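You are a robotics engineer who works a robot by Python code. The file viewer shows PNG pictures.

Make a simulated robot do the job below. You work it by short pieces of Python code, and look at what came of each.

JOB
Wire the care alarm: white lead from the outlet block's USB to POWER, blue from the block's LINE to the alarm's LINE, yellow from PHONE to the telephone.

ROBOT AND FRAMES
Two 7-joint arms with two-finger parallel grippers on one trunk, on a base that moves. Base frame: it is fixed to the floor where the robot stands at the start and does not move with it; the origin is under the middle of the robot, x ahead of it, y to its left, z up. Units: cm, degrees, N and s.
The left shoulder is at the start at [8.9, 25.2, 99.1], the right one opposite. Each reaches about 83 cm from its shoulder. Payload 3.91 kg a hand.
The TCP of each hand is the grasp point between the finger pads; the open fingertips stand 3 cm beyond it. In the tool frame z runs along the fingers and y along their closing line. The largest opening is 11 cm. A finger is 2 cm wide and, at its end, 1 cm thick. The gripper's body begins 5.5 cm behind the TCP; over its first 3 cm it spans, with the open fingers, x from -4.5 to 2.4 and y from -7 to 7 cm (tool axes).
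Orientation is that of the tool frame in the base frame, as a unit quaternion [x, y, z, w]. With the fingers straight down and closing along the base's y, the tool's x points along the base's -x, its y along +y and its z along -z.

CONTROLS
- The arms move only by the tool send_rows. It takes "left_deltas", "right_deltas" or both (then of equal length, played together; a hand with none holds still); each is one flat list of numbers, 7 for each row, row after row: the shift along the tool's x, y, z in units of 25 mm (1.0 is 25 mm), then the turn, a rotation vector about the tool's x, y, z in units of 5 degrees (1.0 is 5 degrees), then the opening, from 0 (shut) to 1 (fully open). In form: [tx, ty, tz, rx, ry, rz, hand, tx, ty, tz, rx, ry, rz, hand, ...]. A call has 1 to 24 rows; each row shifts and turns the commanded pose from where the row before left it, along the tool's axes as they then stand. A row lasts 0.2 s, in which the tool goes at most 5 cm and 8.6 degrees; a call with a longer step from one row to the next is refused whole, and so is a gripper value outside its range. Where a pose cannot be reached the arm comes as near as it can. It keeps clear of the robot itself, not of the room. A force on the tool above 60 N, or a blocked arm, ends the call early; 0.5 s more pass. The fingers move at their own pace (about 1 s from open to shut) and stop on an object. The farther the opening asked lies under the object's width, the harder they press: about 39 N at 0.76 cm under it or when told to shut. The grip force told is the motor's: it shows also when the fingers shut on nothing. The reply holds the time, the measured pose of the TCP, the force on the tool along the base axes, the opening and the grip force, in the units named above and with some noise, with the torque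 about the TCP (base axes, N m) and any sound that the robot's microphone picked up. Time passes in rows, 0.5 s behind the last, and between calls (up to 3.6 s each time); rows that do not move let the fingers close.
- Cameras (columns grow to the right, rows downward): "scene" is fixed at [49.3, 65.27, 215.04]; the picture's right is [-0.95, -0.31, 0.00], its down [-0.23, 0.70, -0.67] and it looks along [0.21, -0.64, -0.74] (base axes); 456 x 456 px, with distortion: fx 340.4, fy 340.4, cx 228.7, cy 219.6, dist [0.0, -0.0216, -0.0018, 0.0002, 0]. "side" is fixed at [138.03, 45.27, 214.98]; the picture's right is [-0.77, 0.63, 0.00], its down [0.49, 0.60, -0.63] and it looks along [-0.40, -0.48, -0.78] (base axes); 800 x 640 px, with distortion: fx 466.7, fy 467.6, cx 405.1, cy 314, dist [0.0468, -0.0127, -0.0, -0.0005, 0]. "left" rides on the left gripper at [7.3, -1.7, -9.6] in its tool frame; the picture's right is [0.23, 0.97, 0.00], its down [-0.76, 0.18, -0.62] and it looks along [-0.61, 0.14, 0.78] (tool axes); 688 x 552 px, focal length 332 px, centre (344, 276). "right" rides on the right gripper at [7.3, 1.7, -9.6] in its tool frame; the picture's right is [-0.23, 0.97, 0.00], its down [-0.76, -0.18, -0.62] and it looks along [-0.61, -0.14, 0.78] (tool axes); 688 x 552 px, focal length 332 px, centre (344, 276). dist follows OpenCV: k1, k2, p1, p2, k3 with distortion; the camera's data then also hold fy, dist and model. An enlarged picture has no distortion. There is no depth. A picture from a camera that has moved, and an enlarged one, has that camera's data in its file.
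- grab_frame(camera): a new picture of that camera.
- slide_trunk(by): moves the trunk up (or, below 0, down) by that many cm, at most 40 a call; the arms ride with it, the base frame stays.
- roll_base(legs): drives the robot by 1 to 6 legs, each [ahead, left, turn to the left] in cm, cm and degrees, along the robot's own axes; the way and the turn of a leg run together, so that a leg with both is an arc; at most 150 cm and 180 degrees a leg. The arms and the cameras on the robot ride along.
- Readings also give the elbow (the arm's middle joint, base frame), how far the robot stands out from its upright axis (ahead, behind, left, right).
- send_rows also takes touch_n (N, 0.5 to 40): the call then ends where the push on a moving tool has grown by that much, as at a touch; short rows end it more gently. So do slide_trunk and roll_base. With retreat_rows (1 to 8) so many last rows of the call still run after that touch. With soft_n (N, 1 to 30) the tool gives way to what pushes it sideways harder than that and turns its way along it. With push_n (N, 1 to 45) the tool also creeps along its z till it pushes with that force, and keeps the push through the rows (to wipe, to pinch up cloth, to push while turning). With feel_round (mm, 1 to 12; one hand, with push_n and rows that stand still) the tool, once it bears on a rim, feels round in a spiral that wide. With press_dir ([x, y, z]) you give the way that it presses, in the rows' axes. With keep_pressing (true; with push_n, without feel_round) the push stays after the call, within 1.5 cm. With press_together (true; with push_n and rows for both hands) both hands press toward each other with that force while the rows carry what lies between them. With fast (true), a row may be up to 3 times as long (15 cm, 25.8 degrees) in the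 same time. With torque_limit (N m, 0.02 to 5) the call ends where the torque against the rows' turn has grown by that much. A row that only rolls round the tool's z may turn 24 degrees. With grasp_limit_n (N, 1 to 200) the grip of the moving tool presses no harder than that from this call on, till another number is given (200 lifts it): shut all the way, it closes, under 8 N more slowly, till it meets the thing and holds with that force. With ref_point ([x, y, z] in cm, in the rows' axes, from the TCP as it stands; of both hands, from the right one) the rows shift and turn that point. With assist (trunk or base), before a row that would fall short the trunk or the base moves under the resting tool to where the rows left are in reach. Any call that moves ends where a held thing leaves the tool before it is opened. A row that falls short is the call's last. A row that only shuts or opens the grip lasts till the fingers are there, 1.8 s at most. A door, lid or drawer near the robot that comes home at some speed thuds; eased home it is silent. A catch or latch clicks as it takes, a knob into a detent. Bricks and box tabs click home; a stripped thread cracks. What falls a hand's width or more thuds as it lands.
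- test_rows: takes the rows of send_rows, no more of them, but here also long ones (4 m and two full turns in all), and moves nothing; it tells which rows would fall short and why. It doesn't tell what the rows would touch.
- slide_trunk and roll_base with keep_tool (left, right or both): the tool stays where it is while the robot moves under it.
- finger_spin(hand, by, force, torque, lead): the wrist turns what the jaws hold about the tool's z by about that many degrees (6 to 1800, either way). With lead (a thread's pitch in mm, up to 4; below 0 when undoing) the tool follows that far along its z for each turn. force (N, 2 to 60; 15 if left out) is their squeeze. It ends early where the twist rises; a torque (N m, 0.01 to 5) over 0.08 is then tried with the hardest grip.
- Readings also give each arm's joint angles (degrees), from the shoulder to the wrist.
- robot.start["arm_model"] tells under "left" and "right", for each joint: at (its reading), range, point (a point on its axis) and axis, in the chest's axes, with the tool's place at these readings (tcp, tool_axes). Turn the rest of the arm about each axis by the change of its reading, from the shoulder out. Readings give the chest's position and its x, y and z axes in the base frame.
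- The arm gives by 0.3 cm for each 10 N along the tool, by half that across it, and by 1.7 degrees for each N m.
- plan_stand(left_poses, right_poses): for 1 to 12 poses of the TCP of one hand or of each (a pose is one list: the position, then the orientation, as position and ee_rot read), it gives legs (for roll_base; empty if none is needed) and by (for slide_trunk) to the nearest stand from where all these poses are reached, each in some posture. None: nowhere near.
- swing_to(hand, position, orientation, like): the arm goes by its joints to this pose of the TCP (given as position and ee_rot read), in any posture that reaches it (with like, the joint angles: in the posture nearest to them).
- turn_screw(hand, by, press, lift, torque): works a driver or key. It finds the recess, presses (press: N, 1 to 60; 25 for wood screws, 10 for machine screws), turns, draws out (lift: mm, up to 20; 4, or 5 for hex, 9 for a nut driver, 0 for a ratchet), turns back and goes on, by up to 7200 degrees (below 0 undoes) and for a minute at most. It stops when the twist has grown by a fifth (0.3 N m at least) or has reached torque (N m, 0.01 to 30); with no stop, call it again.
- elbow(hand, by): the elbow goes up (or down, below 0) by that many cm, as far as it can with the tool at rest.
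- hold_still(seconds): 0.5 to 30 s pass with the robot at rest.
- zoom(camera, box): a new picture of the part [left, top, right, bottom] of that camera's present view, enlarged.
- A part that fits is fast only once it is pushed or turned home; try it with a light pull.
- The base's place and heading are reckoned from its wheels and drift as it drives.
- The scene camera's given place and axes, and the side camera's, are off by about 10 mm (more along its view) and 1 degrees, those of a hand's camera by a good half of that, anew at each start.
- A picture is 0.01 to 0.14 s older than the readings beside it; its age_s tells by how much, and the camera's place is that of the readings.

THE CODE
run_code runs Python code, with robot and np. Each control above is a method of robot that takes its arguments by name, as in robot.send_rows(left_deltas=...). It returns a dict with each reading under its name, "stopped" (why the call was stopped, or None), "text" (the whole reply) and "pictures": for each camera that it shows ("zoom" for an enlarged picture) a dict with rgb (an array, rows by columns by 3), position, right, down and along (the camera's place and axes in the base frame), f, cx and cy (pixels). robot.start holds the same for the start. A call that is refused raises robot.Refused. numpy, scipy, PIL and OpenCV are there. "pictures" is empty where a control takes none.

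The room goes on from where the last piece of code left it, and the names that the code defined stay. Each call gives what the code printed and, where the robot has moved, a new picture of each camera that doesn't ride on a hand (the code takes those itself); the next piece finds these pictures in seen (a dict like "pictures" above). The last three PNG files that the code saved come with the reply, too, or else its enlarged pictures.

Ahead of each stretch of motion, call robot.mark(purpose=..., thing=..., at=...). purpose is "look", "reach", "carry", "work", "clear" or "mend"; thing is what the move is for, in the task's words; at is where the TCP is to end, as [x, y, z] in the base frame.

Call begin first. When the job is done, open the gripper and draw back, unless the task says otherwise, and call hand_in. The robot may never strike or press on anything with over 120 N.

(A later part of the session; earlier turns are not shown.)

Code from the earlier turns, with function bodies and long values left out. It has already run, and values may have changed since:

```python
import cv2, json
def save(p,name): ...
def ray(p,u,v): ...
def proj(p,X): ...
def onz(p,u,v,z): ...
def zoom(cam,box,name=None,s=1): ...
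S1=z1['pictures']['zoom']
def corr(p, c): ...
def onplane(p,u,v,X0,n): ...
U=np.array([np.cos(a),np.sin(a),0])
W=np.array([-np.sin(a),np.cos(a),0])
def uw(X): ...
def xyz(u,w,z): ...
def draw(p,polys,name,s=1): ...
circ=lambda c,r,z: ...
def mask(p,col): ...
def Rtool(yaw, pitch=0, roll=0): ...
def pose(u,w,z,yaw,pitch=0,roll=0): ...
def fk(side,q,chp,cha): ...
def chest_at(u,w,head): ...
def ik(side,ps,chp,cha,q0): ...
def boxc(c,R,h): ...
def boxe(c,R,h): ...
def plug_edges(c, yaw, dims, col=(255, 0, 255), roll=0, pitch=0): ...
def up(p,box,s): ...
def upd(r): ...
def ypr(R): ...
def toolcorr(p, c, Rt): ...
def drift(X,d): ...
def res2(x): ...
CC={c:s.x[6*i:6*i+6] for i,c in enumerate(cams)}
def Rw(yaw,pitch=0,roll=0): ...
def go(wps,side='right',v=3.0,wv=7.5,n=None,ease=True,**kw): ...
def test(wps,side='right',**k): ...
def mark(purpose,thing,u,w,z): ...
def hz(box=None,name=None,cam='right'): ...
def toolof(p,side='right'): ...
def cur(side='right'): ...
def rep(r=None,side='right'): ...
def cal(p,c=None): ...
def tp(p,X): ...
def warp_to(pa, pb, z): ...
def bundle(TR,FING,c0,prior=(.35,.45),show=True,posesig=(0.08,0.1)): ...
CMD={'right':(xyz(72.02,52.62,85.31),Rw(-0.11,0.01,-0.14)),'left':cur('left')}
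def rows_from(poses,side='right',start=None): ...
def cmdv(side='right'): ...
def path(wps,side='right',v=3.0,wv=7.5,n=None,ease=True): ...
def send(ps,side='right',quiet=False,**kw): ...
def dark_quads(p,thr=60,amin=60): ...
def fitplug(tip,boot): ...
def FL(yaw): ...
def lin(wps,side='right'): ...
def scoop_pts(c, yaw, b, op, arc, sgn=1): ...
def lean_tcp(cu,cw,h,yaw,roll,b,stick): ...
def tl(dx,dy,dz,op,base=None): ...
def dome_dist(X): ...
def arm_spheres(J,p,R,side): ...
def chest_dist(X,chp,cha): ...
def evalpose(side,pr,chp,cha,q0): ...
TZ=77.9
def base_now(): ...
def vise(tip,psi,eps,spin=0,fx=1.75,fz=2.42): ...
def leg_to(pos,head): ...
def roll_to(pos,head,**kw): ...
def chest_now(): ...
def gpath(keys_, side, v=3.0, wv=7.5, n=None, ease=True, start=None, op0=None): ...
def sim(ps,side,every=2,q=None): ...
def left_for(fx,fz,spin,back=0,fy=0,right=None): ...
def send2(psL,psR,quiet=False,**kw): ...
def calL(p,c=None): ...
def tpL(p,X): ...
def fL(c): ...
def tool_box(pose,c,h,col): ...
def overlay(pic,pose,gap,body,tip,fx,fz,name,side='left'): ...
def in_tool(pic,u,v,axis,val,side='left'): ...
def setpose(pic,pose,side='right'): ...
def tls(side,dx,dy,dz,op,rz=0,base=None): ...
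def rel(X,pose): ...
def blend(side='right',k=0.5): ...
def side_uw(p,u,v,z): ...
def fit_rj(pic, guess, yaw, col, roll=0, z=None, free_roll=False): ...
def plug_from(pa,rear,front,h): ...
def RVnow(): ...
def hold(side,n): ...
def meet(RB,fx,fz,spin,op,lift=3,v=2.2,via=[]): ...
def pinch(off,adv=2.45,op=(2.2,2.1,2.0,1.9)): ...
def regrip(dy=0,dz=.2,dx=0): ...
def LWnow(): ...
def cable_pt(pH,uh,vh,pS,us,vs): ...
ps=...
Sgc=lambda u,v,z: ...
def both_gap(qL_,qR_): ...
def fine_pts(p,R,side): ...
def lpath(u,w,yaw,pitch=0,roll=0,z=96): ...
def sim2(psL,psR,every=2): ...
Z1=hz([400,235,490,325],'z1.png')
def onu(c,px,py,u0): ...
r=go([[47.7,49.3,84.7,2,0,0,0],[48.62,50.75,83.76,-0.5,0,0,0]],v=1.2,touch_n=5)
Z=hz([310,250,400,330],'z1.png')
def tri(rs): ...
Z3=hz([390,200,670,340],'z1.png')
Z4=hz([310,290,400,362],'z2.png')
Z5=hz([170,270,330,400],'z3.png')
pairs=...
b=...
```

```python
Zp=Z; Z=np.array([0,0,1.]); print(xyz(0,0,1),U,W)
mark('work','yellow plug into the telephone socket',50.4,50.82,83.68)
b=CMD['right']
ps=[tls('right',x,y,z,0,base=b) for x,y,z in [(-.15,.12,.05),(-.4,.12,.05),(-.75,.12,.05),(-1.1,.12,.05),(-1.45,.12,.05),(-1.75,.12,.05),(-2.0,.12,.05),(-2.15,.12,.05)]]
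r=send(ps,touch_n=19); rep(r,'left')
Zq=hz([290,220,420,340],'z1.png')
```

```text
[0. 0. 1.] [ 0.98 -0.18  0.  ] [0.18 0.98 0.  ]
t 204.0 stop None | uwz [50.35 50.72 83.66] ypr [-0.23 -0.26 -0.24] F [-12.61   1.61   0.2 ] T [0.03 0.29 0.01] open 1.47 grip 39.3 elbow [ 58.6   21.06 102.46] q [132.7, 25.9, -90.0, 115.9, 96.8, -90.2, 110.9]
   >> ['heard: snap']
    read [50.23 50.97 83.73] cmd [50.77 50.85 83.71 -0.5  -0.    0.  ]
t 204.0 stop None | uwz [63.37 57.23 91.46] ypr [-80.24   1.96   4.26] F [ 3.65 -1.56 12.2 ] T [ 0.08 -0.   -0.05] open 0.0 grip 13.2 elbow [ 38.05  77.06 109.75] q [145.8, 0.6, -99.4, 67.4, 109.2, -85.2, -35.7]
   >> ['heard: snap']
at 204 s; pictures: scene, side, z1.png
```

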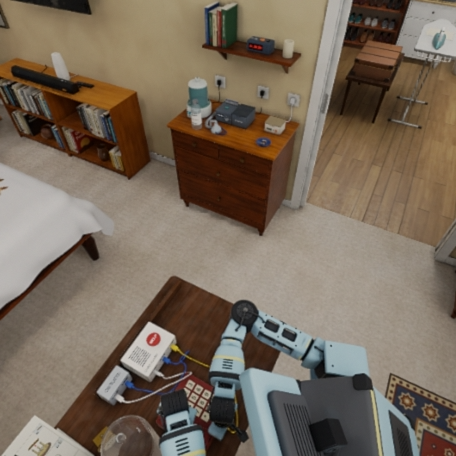

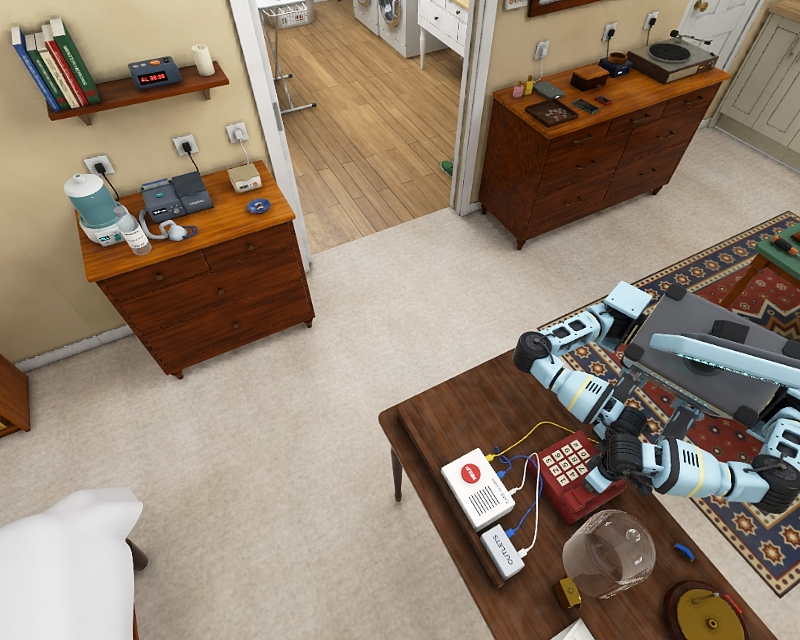

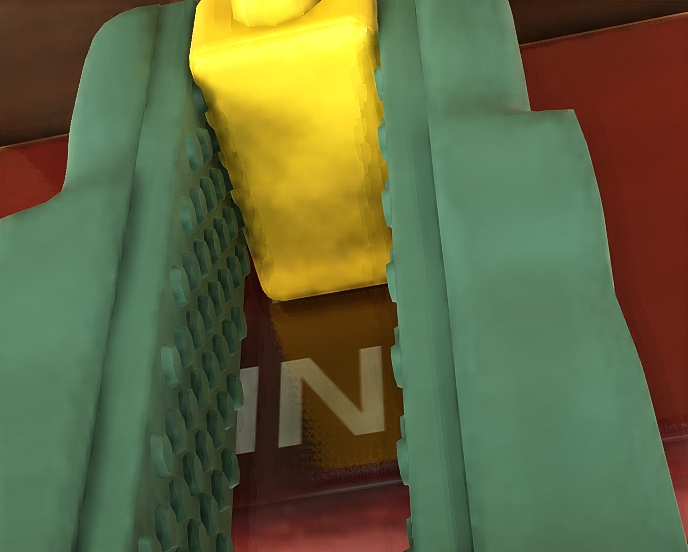

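```python
mark('work','yellow plug: light pull to check the latch',50.2,50.8,83.7)
b=CMD['right']
r=send([tls('right',x,-.03,0,0,base=b) for x in (.3,.56,.56,.56)]); rep(r,'left')
Zq2=hz([290,220,420,340],'z1.png')
```

```text
t 205.1 stop None | uwz [50.18 50.82 83.67] ypr [-0.36  0.45 -0.08] F [-0.21  1.69  1.9 ] T [0.05 0.02 0.08] open 1.47 grip 39.5 elbow [ 58.43  21.43 102.38] q [132.8, 25.9, -90.0, 116.6, 96.1, -90.1, 111.8]
    read [50.2  50.96 83.7 ] cmd [50.21 50.83 83.71 -0.5  -0.    0.  ]
t 205.1 stop None | uwz [63.34 57.15 91.43] ypr [-80.27   1.97   4.12] F [ 1.89 -0.87 11.4 ] T [ 0.09  0.06 -0.02] open 0.0 grip 14.2 elbow [ 37.91  76.9  109.8 ] q [145.8, 0.6, -99.3, 67.4, 109.3, -85.4, -35.7]
at 205 s; pictures: scene, side, z1.png
```

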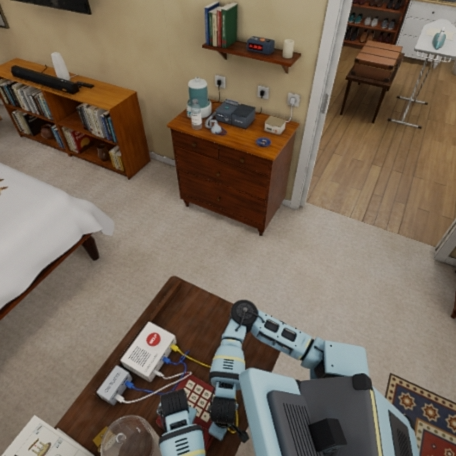

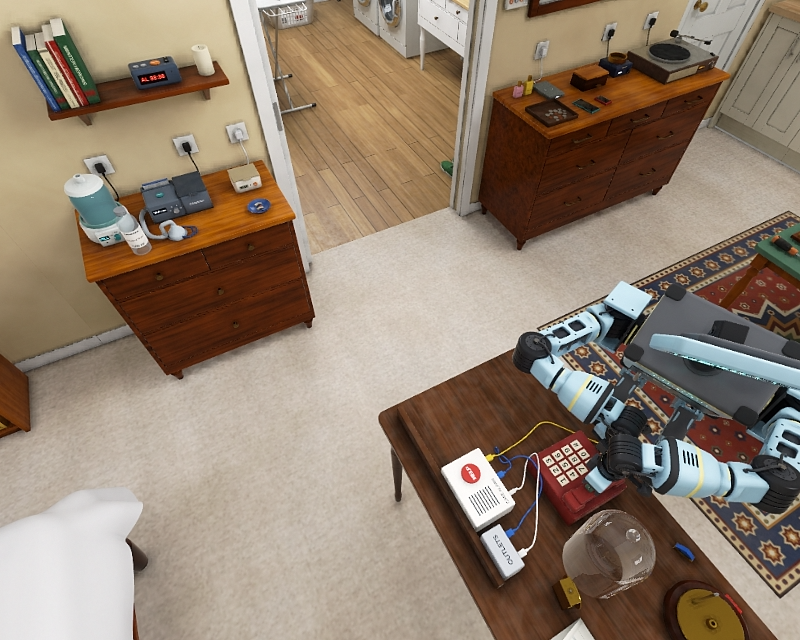

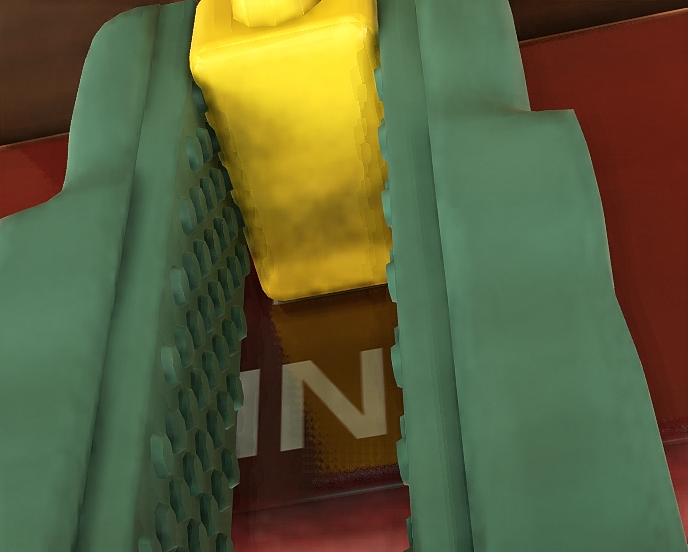

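```python
b=CMD['right']
r=send([tls('right',.13,0,0,0,base=b)]*3); rep(r,'left')
Zq3=hz([290,220,420,340],'z1.png')
```

```text
t 205.8 stop None | uwz [50.3  50.88 83.67] ypr [-0.47  0.46 -0.11] F [1.82 1.15 1.5 ] T [ 0.01 -0.04 -0.01] open 1.47 grip 39.0 elbow [ 58.43  21.43 102.38] q [132.8, 25.8, -90.0, 116.6, 96.1, -90.2, 111.9]
    read [50.19 50.97 83.69] cmd [50.08 50.83 83.71 -0.5  -0.    0.  ]
t 205.8 stop None | uwz [63.34 57.14 91.43] ypr [-80.28   1.93   4.13] F [ 1.95  0.47 11.7 ] T [0.12 0.07 0.01] open 0.0 grip 13.7 elbow [ 37.91  76.9  109.8 ] q [145.8, 0.6, -99.3, 67.5, 109.3, -85.4, -35.7]
at 206 s; pictures: scene, side, z1.png
```

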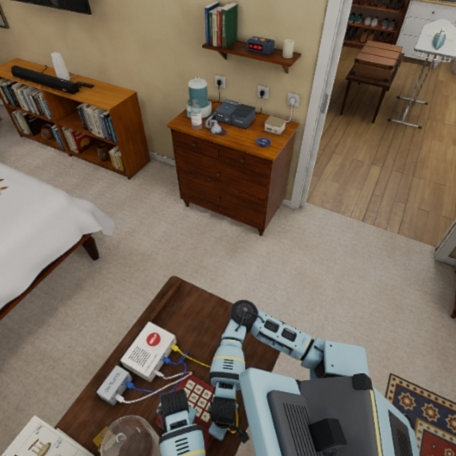

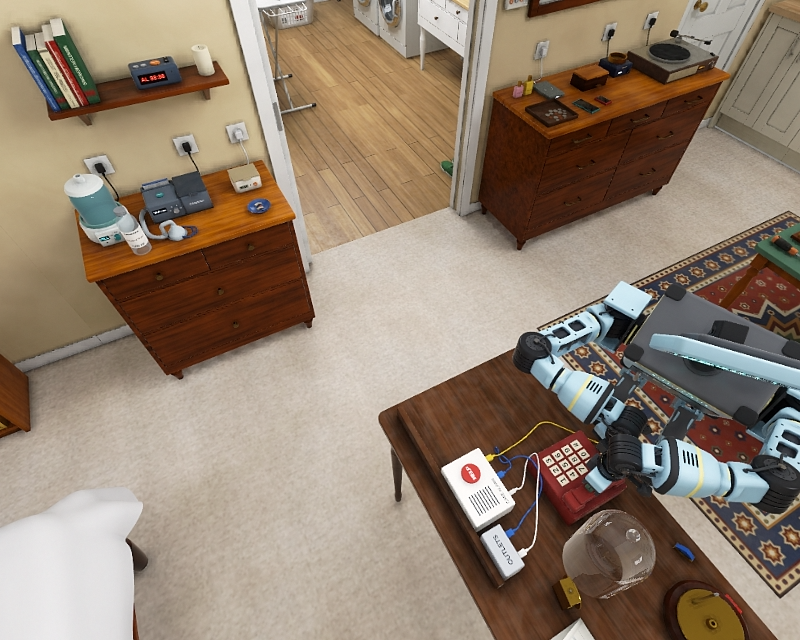

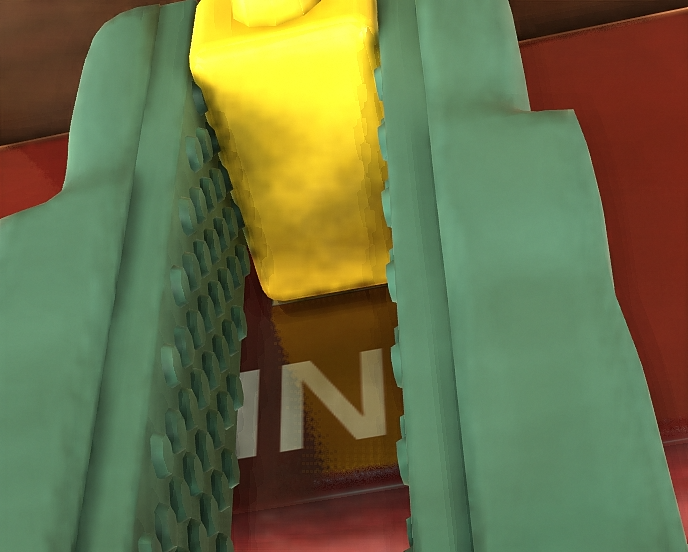

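```python
print(cmdv('left'))
psL=gpath([(xyz(63.2,57.3,95.5),Rw(-80,2,4),0),(xyz(59,60.5,101),Rw(-72,6,4),.8),(xyz(49,67,104),Rw(-55,15,0),3)],'left',v=2.6)
print(len(psL))
ql,qr=sim2(psL,hold('right',len(psL)),1)
print(robot.test_rows(left_deltas=rows_from(psL,'left'))['text'])
```

```text
[ 63.32  57.16  91.47 -80.28   1.93   4.09]
12
0 [63.3 57.2 93. ] [50.1 50.8 83.7] e 0.0 0.0 dome 3.6 2.9 gap 1.9 Lel [ 38.  77. 110.] Lwr [ 62.  58. 112.] [147.   0. -98.  66. 110. -87. -36.]
1 [63.2 57.3 94.8] [50.1 50.8 83.7] e 0.0 0.0 dome 4.0 3.2 gap 1.7 Lel [ 38.  77. 111.] Lwr [ 62.  58. 114.] [148.   0. -98.  65. 111. -89. -37.]
2 [63.  57.5 96.5] [50.1 50.8 83.7] e 0.0 0.0 dome 4.5 3.5 gap 1.6 Lel [ 37.  77. 112.] Lwr [ 62.  58. 115.] [150.   1. -97.  64. 112. -90. -36.]
3 [62.  58.3 98.3] [50.1 50.8 83.7] e 0.0 0.0 dome 4.9 3.8 gap 1.6 Lel [ 36.  78. 113.] Lwr [ 60.  59. 117.] [152.   3. -96.  67. 114. -91. -33.]
4 [ 60.4  59.5 100. ] [50.1 50.8 83.7] e 0.0 0.0 dome 5.6 4.4 gap 1.9 Lel [ 35.  80. 114.] Lwr [ 59.  61. 119.] [153.   7. -95.  72. 115. -91. -30.]
5 [ 58.8  60.6 101.1] [50.1 50.8 83.7] e 0.0 0.0 dome 6.4 5.3 gap 2.5 Lel [ 34.  82. 114.] Lwr [ 57.  62. 120.] [155.  11. -94.  76. 116. -90. -26.]
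6 [ 57.2  61.8 102. ] [50.1 50.8 83.7] e 0.0 0.0 dome 7.3 6.4 gap 3.4 Lel [ 33.  84. 115.] Lwr [ 55.  64. 121.] [156.  15. -93.  81. 117. -90. -22.]
7 [ 55.5  62.9 102.7] [50.1 50.8 83.7] e 0.0 0.0 dome 8.5 7.8 gap 4.4 Lel [ 31.  86. 115.] Lwr [ 53.  65. 121.] [157.  19. -93.  86. 119. -89. -18.]
8 [ 53.7  64.1 103.3] [50.1 50.8 83.7] e 0.0 0.0 dome 9.8 9.2 gap 5.7 Lel [ 29.  88. 115.] Lwr [ 51.  67. 122.] [158.  23. -92.  90. 120. -88. -14.]
9 [ 52.   65.1 103.7] [50.1 50.8 83.7] e 0.0 0.0 dome 11.2 10.4 gap 6.9 Lel [ 28.  89. 115.] Lwr [ 50.  69. 122.] [159.  27. -92.  94. 121. -88. -11.]
10 [ 50.4  66.1 103.9] [50.1 50.8 83.7] e 0.0 0.0 dome 12.5 11.3 gap 7.8 Lel [ 26.  91. 115.] Lwr [ 48.  70. 122.] [159.  31. -92.  98. 122. -87.  -8.]
11 [ 49.  67. 104.] [50.1 50.8 83.7] e 0.0 0.0 dome 13.7 12.2 gap 8.8 Lel [ 25.  92. 115.] Lwr [ 46.  71. 122.] [160.  34. -91. 101. 122. -86.  -5.]
every row is in reach
at 206 s; pictures: scene, side
```

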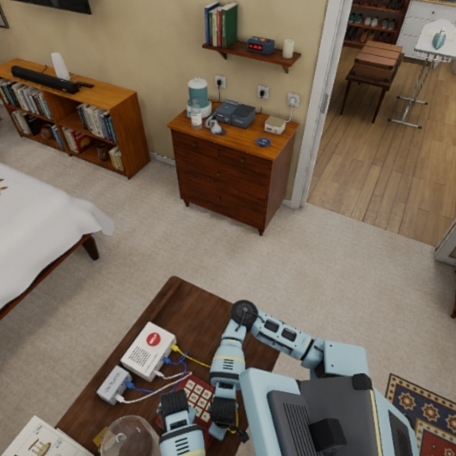

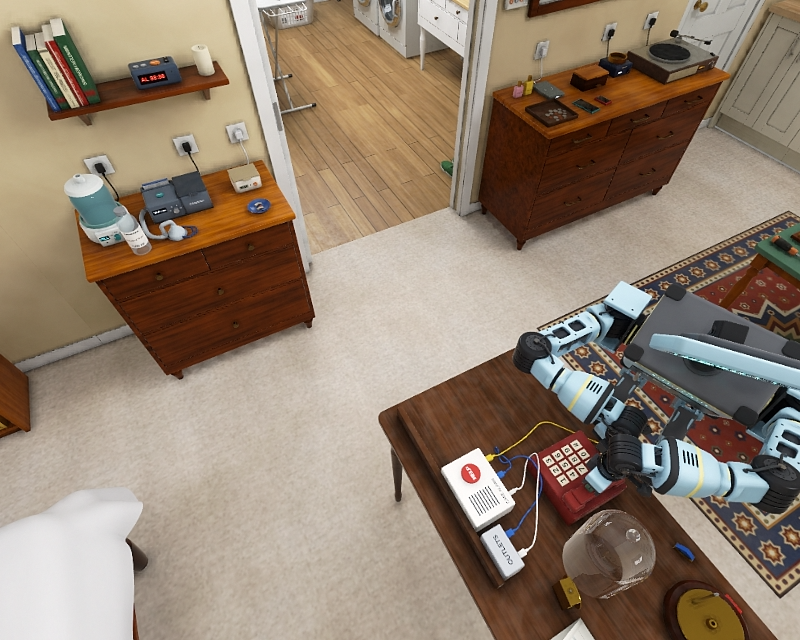

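```python
mark('clear','telephone: left hand lets go',49,67,104)
r=send(psL,'left'); rep(r)
VL=hz(None,'z1.png','left')
Sn=zoom('side',[420,340,640,600],'z2.png'); save(S1,'z3.png')
```

```text
t 208.7 stop None | uwz [ 49.06  66.92 103.35] ypr [-55.02  15.11  -0.13] F [0.52 1.01 0.  ] T [ 0.   -0.02  0.01] open 2.99 grip 0.0 elbow [ 26.33  92.97 111.98] q [153.3, 33.9, -83.7, 102.2, 117.9, -90.1, -2.4]
    read [ 48.87  66.88 103.31] cmd [ 49.  67. 104. -55.  15.   0.]
t 208.7 stop None | uwz [50.3  50.88 83.68] ypr [-0.46  0.43 -0.17] F [-0.06  1.41  3.3 ] T [-0.04 -0.03  0.03] open 1.47 grip 39.4 elbow [ 58.81  21.15 102.3 ] q [133.0, 25.8, -89.9, 116.7, 96.3, -90.4, 112.0]
at 209 s; pictures: scene, side, z1.png, z2.png, z3.png
```

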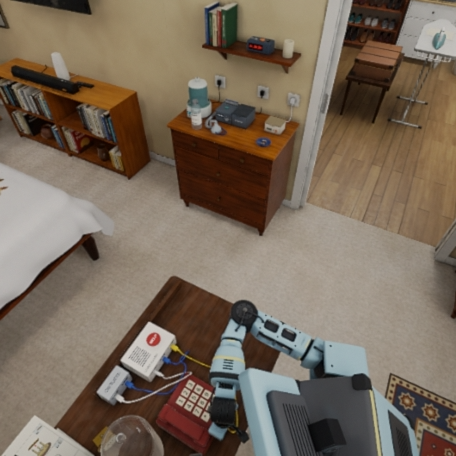

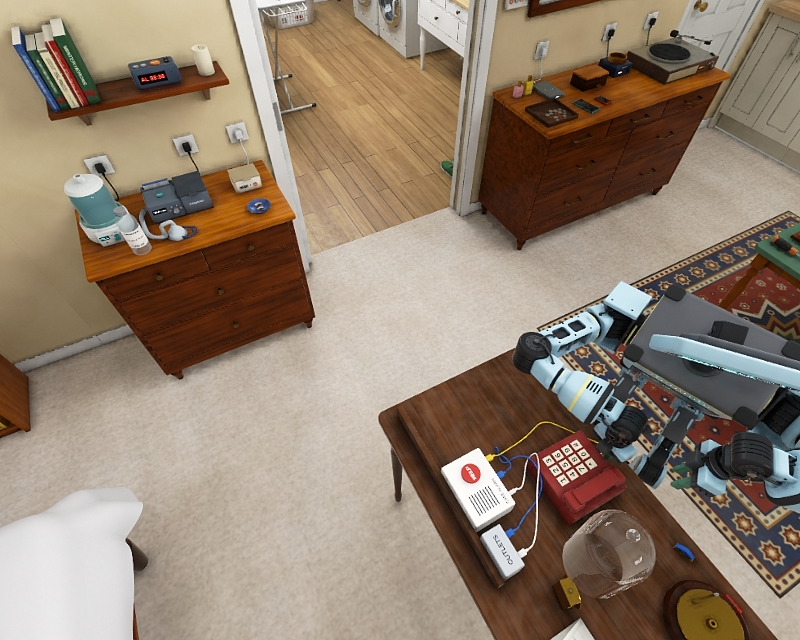

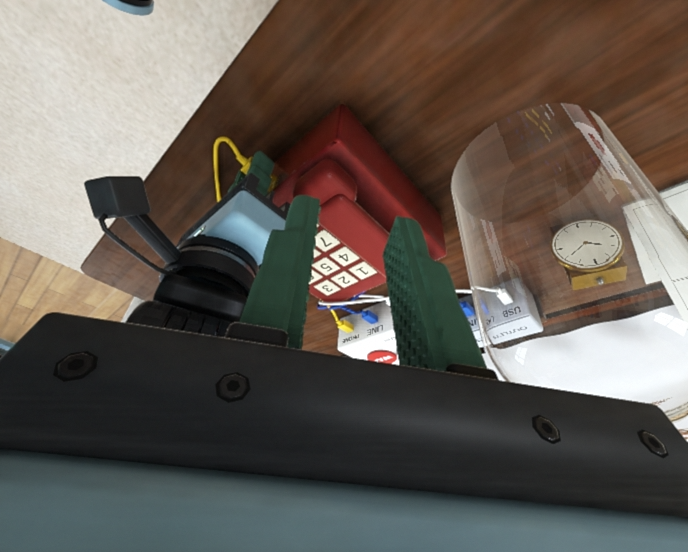

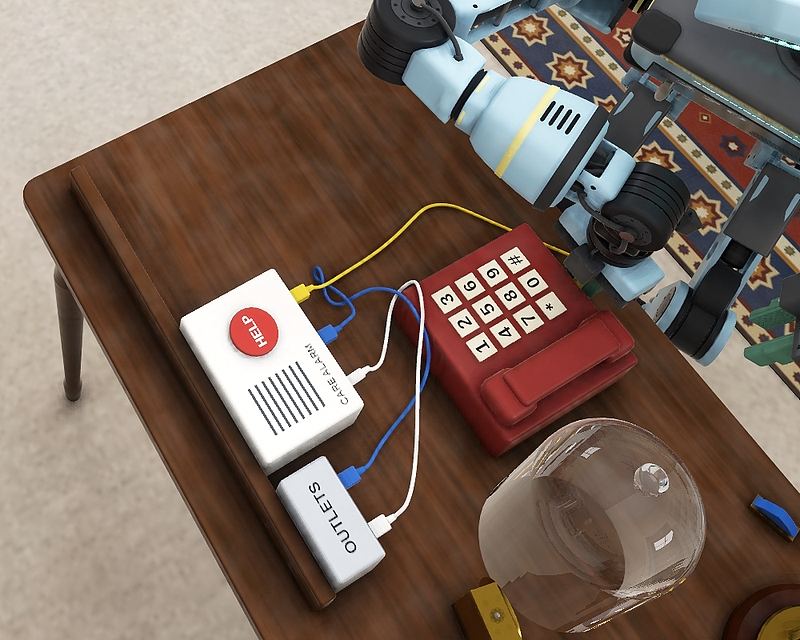

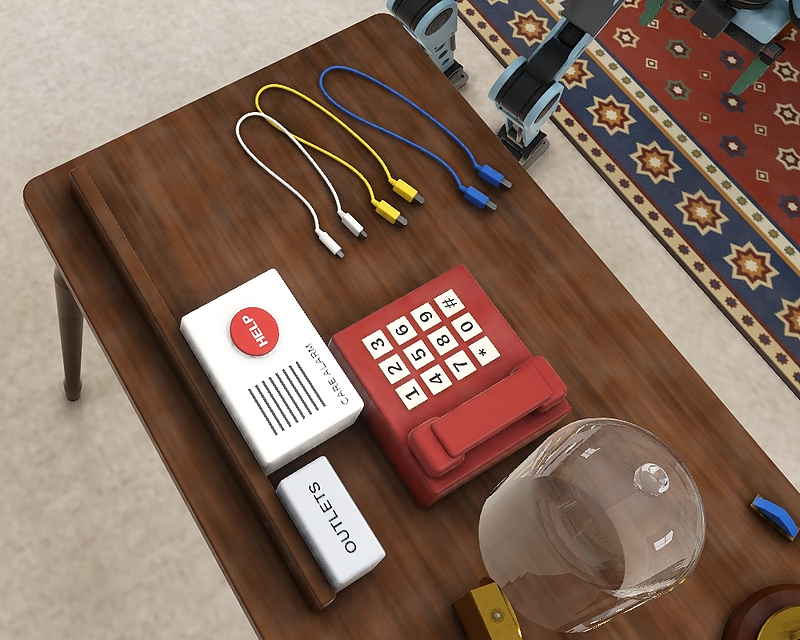

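```python
def keycent(pic,guess):
    im=pic['rgb'].astype(int); m=((im.min(2)>150)).astype(np.uint8)
    n,lab,stt,cen=cv2.connectedComponentsWithStats(m,connectivity=4); out=[]
    for g in guess:
        best=None
        for i in range(1,n):
            if 150<stt[i,4]<1200:
                cnt=max(cv2.findContours((lab==i).astype(np.uint8),cv2.RETR_EXTERNAL,cv2.CHAIN_APPROX_NONE)[0],key=len)
                M=cv2.moments(cv2.convexHull(cnt)); cc=np.array([M['m10'],M['m01']])/max(M['m00'],1)
                dd=np.linalg.norm(cc-g)
                if best is None or dd<best[0]: best=(dd,cc)
        out.append(best[1])
    return np.array(out)
K0=keycent(S1,[(411,394),(449,303),(379,345),(484,351)]); K1=keycent(Sn,[(482,347),(515,260),(447,299),(551,307)])
A0=np.array([side_uw(S1,*k,84.5) for k in K0]); A1=np.array([side_uw(Sn,*k,84.5) for k in K1])
print(K0,K1,A0,A1,A1-A0,(A1-A0).mean(0),sep='\n')
L1=hz([290,260,550,400],'z1.png','left')
SA=zoom('side',[485,435,585,535],'z2.png')
SB=zoom('scene',[130,340,210,420],'z3.png')
```

```text
[[410.94 393.57]
 [448.99 302.8 ]
 [377.01 343.87]
 [483.91 350.47]]
[[481.21 346.57]
 [514.65 259.92]
 [446.21 299.21]
 [550.7  305.26]]
[[76.76 52.56 84.5 ]
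 [66.54 46.45 84.5 ]
 [76.75 46.4  84.5 ]
 [66.57 52.62 84.5 ]]
[[66.55 52.13 84.5 ]
 [56.36 45.97 84.5 ]
 [66.55 45.96 84.5 ]
 [56.35 52.16 84.5 ]]
[[-10.21  -0.43   0.  ]
 [-10.18  -0.48   0.  ]
 [-10.2   -0.44   0.  ]
 [-10.22  -0.46   0.  ]]
[-10.2   -0.45   0.  ]
at 209 s; pictures: z1.png, z2.png, z3.png
```

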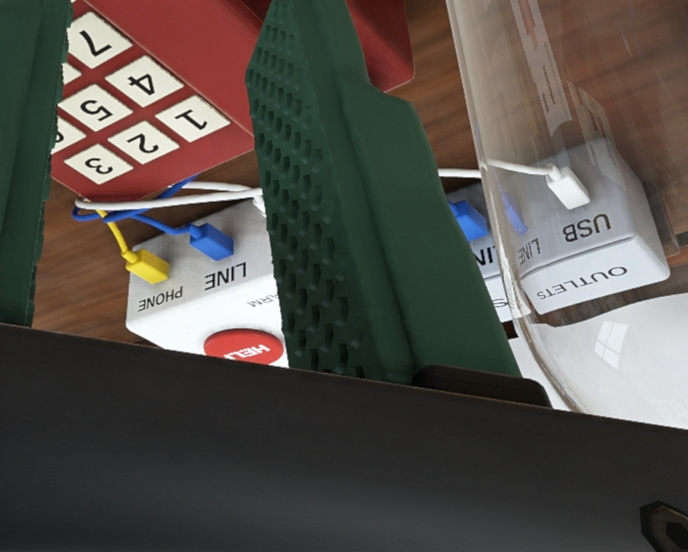

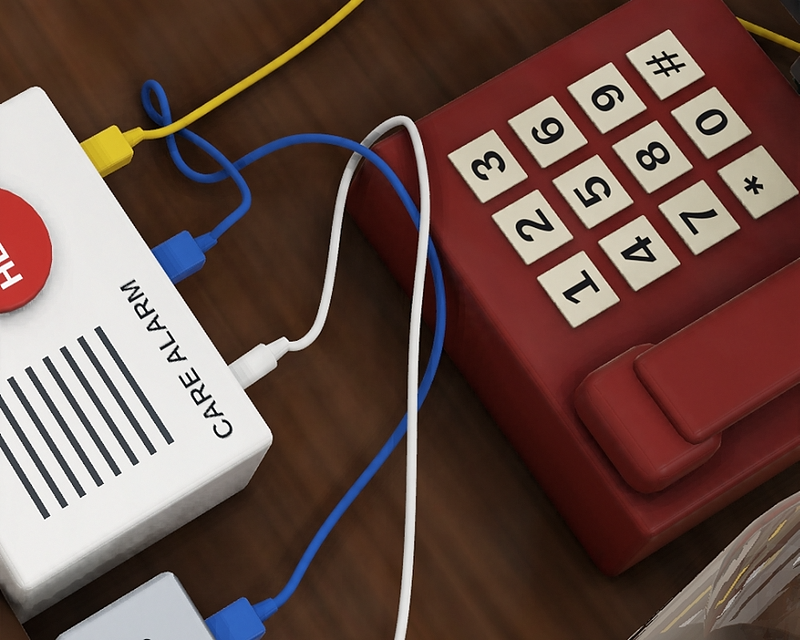

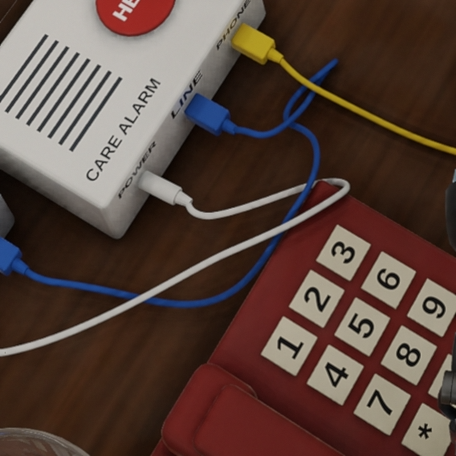

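```python
mark('work','telephone: slide it back to its place',56.5,50.85,83.75)
c0=cmdv(); print(c0)
ps=lin([[c0[0]+d,c0[1]+.02,c0[2]+.06,-.5,0,0,0] for d in (.3,.7,1.2,1.7,2.2,2.7,3.2,3.7,4.2,4.7,5.1,5.4)])
r=send(ps,touch_n=13)
SA=zoom('side',[485,435,585,535],'z2.png')
SB=zoom('scene',[110,335,210,435],'z3.png')
Zq=hz([290,220,420,340],'z1.png')
```

```text
[50.08 50.83 83.71 -0.5  -0.    0.  ]
t 209.9 stop stopped in row 4 (right hand): the force on the tool changed by as much as was asked; the commanded pose now lies on the row's line, as far along as the tool got | uwz [50.7  50.72 83.71] ypr [-0.35  0.4  -0.19] F [ 2.81 -1.41  3.  ] T [-0.03 -0.16  0.02] open 1.47 grip 38.8 elbow [ 58.79  21.01 102.12] q [132.7, 26.1, -89.7, 116.1, 96.1, -90.6, 110.9]
   >> ["stopped in row 4 (right hand): the force on the tool changed by as much as was asked; the commanded pose now lies on the row's line, as far along as the tool got"]
    read [50.68 50.9  83.75] cmd [50.7  50.72 83.71 -0.35  0.4  -0.19]
at 210 s; pictures: scene, side, z2.png, z3.png, z1.png
```

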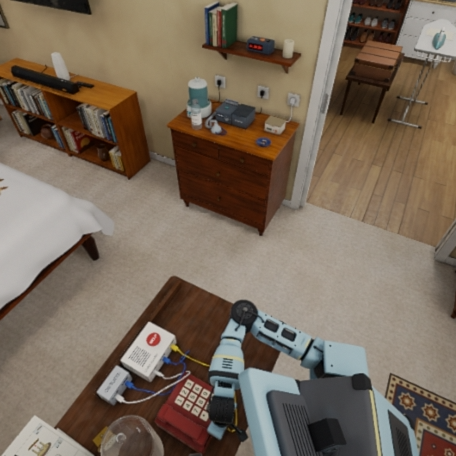

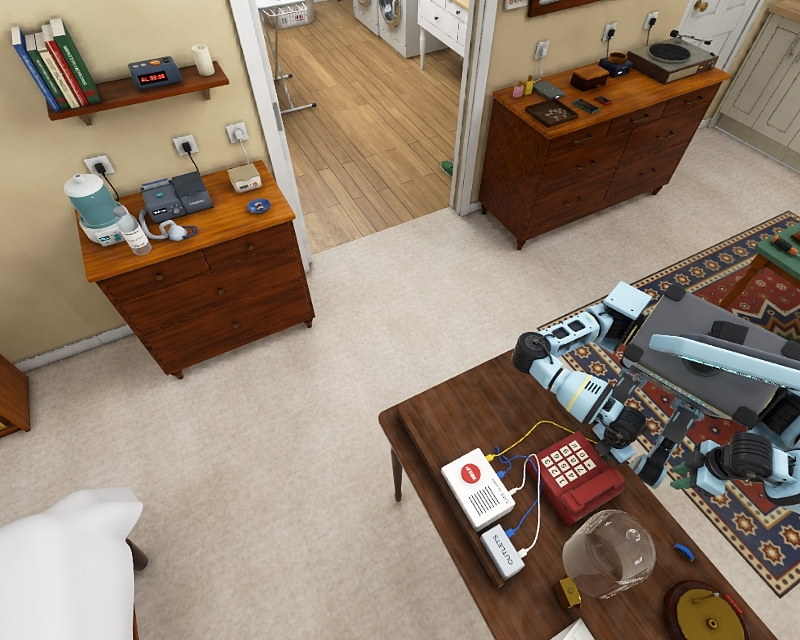

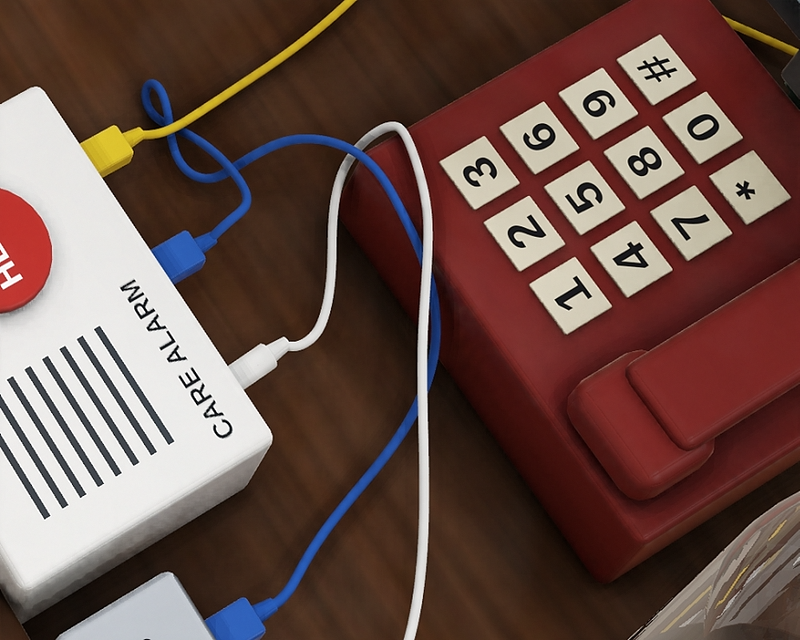

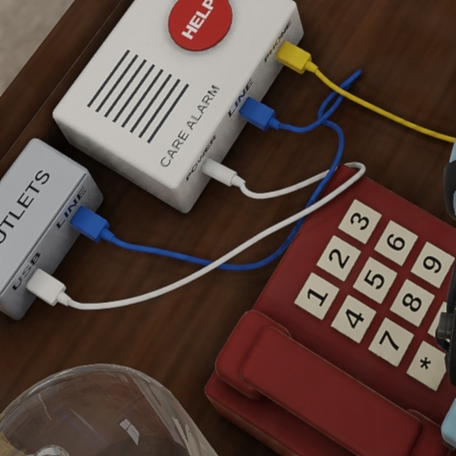

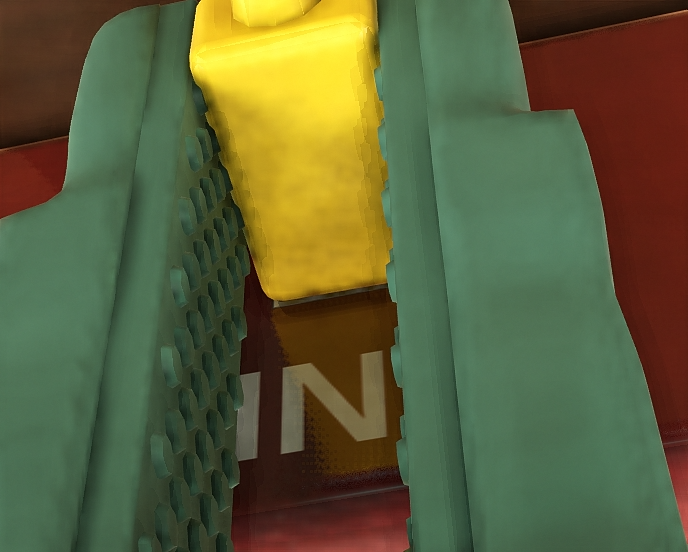

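```python
c0=cmdv(); print(c0)
ps=lin([[c0[0]+d,c0[1]+.03,c0[2]+.11,*c0[3:6],0] for d in (.25,.55,.9,1.3,1.7,2.1,2.5,2.9,3.3,3.7,4.1,4.5,4.8)])
r=send(ps,touch_n=19)
SA=zoom('side',[485,435,585,535],'z2.png')
SB=zoom('scene',[110,335,210,435],'z3.png')
Zq=hz([290,220,420,340],'z1.png')
```

```text
[50.7  50.72 83.71 -0.35  0.4  -0.19]
t 213.1 stop None | uwz [54.8  50.79 83.79] ypr [-0.49 -0.15 -0.19] F [-9.71 -1.41  1.  ] T [0.03 0.23 0.  ] open 1.47 grip 38.7 elbow [ 58.78  20.13 101.72] q [131.8, 27.6, -89.4, 109.1, 95.8, -91.5, 102.8]
    read [54.84 50.77 83.77] cmd [55.5  50.75 83.82 -0.35  0.4  -0.19]
at 213 s; pictures: scene, side, z2.png, z3.png, z1.png
```

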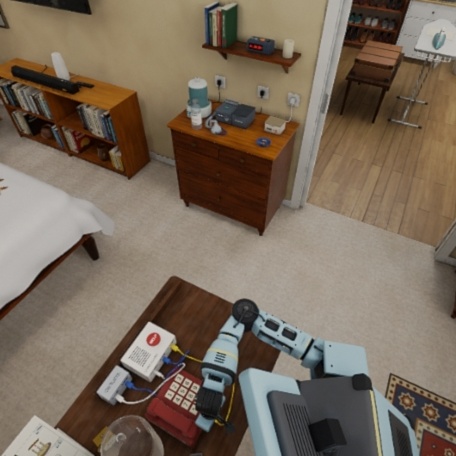

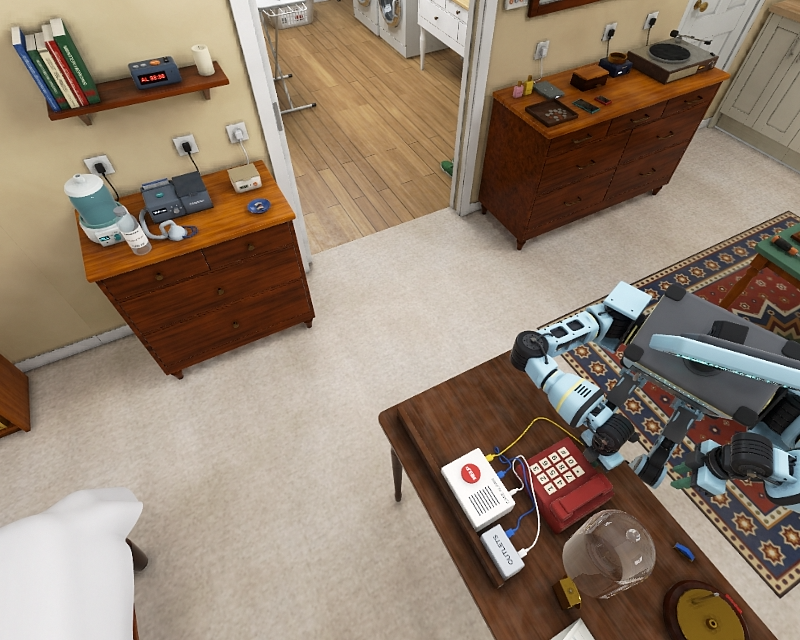

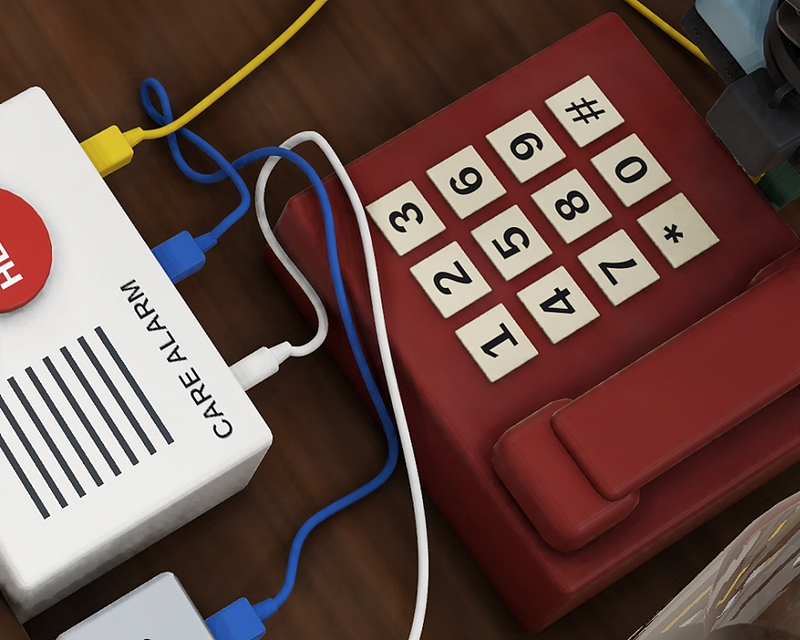

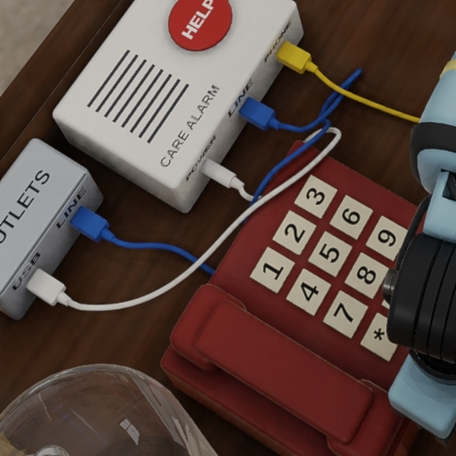

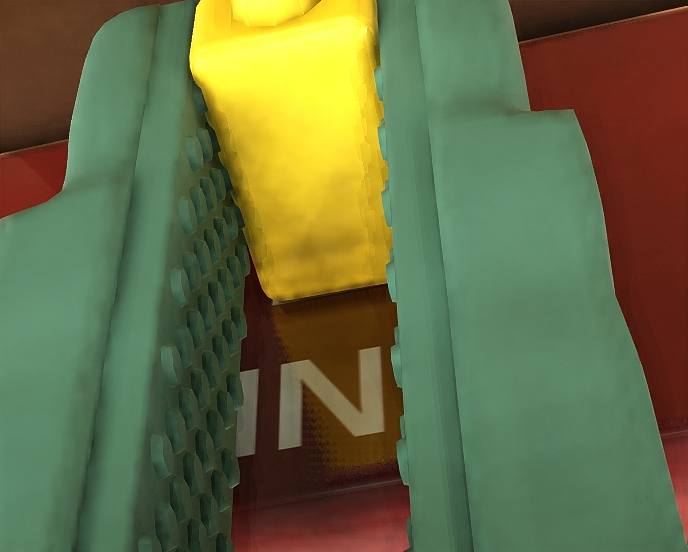

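```python
Sn=zoom('side',[420,340,640,600])
K1=keycent(Sn,[(450,368),(486,279),(415,319),(521,325)])
A1=np.array([side_uw(Sn,*k,84.5) for k in K1]); print(K1,A1-A0,(A1-A0).mean(0),sep='\n')
SA2=zoom('side',[500,470,540,502],'z1.png')
SB2=zoom('scene',[145,355,185,395],'z2.png')
L1=hz([310,270,420,358],'z3.png','left')
```

```text
[[449.7  367.2 ]
 [483.55 278.01]
 [414.58 319.15]
 [519.72 323.9 ]]
[[-5.6  -0.27  0.  ]
 [-5.47 -0.46  0.  ]
 [-5.51 -0.28  0.  ]
 [-5.6  -0.45  0.  ]]
[-5.54 -0.37  0.  ]
at 213 s; pictures: z1.png, z2.png, z3.png
```

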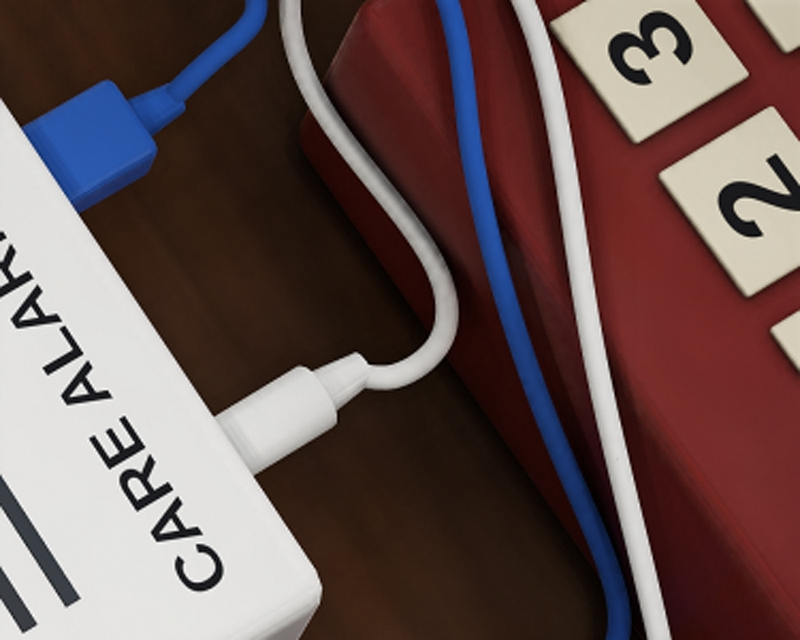

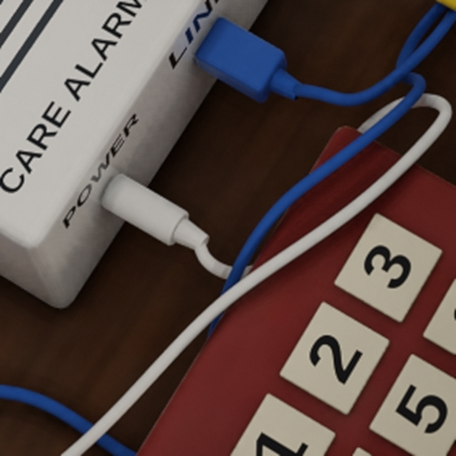

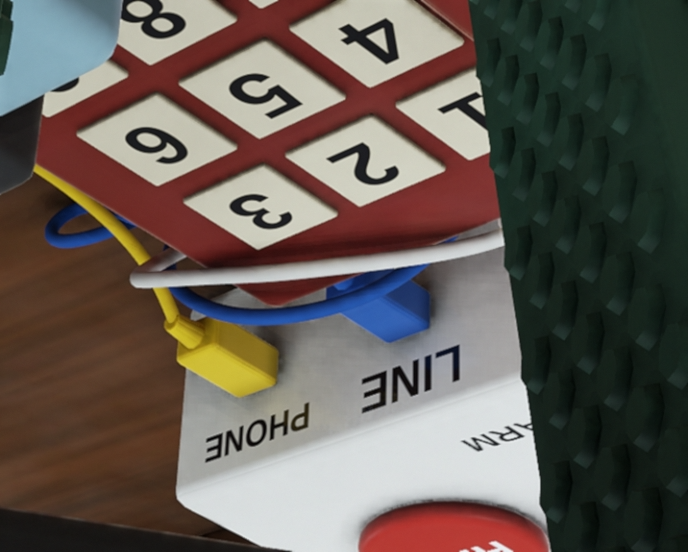

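```python
c0=cmdv(); print(c0)
ps=lin([[c0[0]+d,c0[1]+.03,c0[2],*c0[3:6],0] for d in (.25,.55,.85,1.1,1.3,1.35)])
r=send(ps,touch_n=8)
Sn=zoom('side',[420,340,640,600])
K1=keycent(Sn,[(441,373),(475,284),(406,325),(511,330)])
A1=np.array([side_uw(Sn,*k,84.5) for k in K1]); print(K1,A1-A0,(A1-A0).mean(0),sep='\n')
SA2=zoom('side',[500,470,540,502],'z1.png')
SB2=zoom('scene',[145,355,185,395],'z2.png')
SA=zoom('side',[470,440,595,570],'z3.png')
```

```text
[55.5  50.75 83.82 -0.35  0.4  -0.19]
t 214.6 stop None | uwz [56.31 50.75 83.73] ypr [-0.37 -0.46 -0.26] F [-10.48   1.09   0.4 ] T [0.02 0.33 0.09] open 1.47 grip 38.7 elbow [ 58.46  20.08 101.62] q [131.5, 27.9, -89.3, 106.7, 95.7, -91.8, 100.0]
    read [56.12 50.8  83.73] cmd [56.85 50.78 83.82 -0.35  0.4  -0.19]
[[439.15 371.72]
 [474.62 282.55]
 [421.55 347.19]
 [510.13 328.84]]
[[-4.24 -0.43  0.  ]
 [-4.19 -0.51  0.  ]
 [-4.21  2.65  0.  ]
 [-4.25 -0.52  0.  ]]
[-4.22  0.29  0.  ]
at 215 s; pictures: scene, side, z1.png, z2.png, z3.png
```

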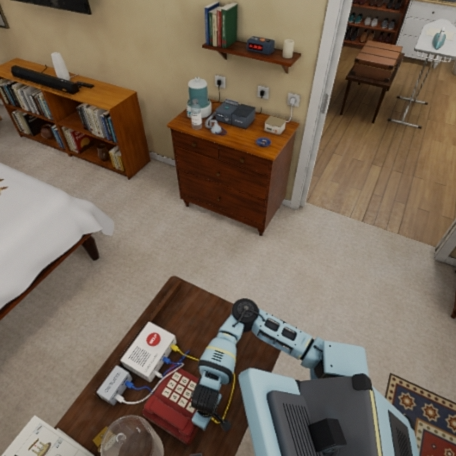

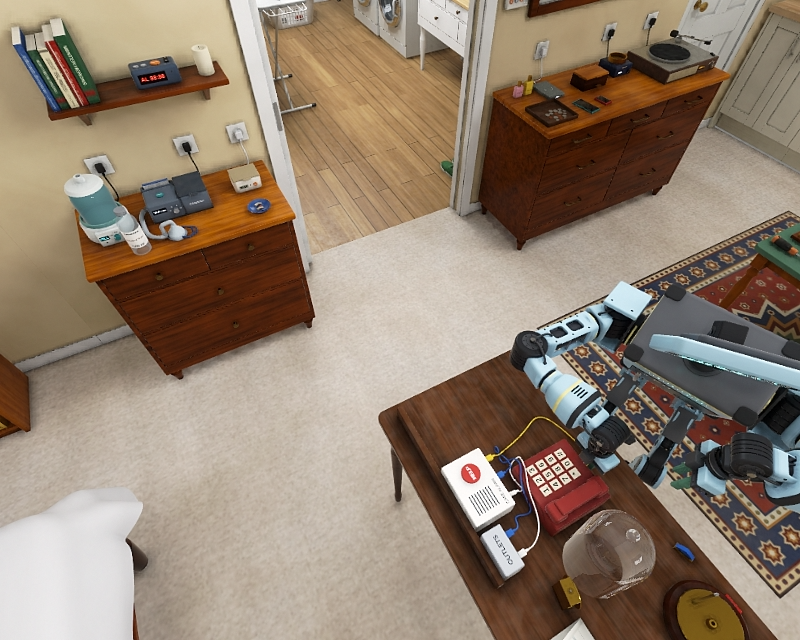

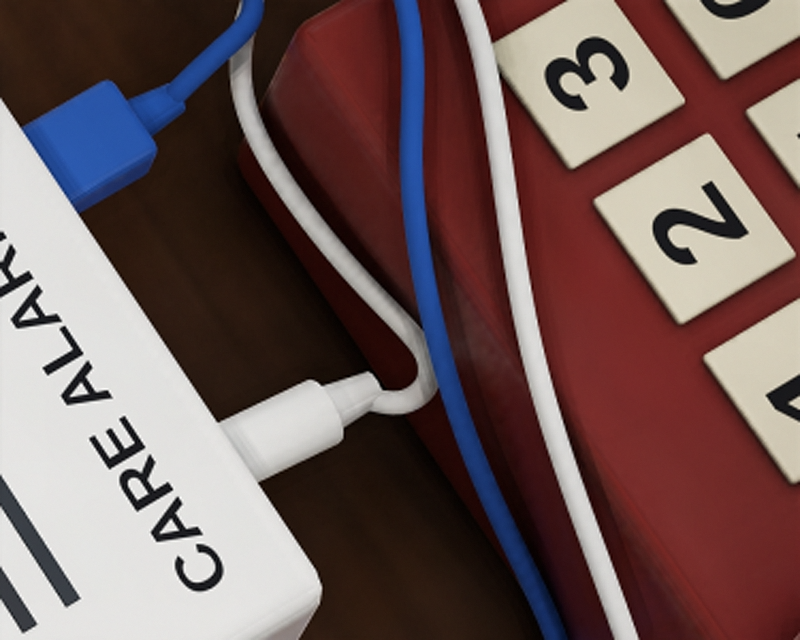

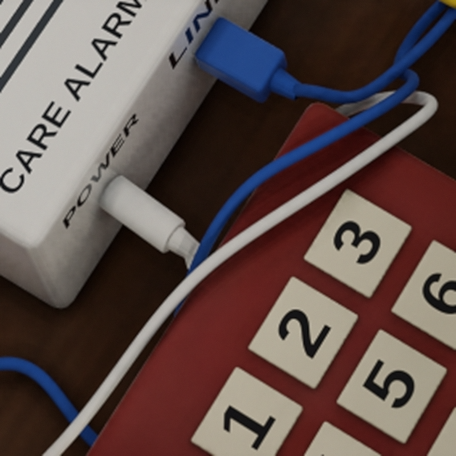

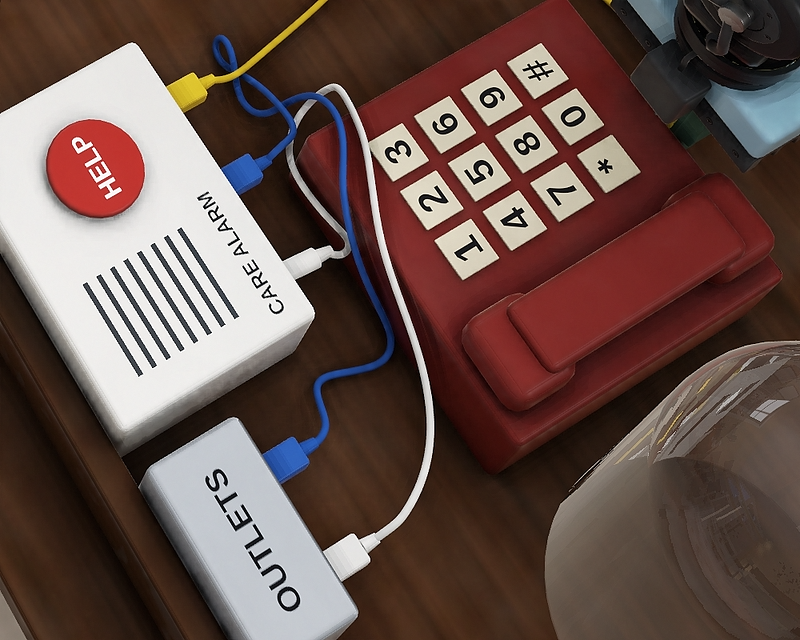

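```python
print(CC.keys())
def img_dirs(pic,cam,P):
    c=corr(pic,CC[cam]) if cam in CC else pic
    o=proj(c,xyz(*P)); out={}
    for n_,d_ in (('-u',(-1,0,0)),('w',(0,1,0)),('z',(0,0,1))):
        out[n_]=np.ravel(proj(c,xyz(*(np.array(P)+d_)))-o)
    return np.ravel(o),out
for pic,cam in ((SA2,'side'),(SB2,'scene')):
    o,dd=img_dirs(pic,cam,(82.15,47.3,81.44)); print(cam,o,dd,np.degrees(np.arctan2(dd['-u'][1],dd['-u'][0])))
SA3=zoom('side',[505,480,525,496],'z1.png'); SB3=zoom('scene',[150,365,168,383],'z2.png',s=1.6)
L1=hz([350,270,470,366],'z3.png','left')
```

```text
dict_keys(['scene', 'side', 'left', 'right'])
side [148.2  552.39] {'-u': array([ 46.3 , -27.28]), 'w': array([33.43, 51.72]), 'z': array([  9.96, -18.03])} -30.511596709574395
scene [ 71.74 196.16] {'-u': array([24.24, 14.7 ]), 'w': array([-18.21,  27.51]), 'z': array([ -4.92, -10.36])} 31.23157553263846
at 215 s; pictures: z1.png, z2.png, z3.png
```

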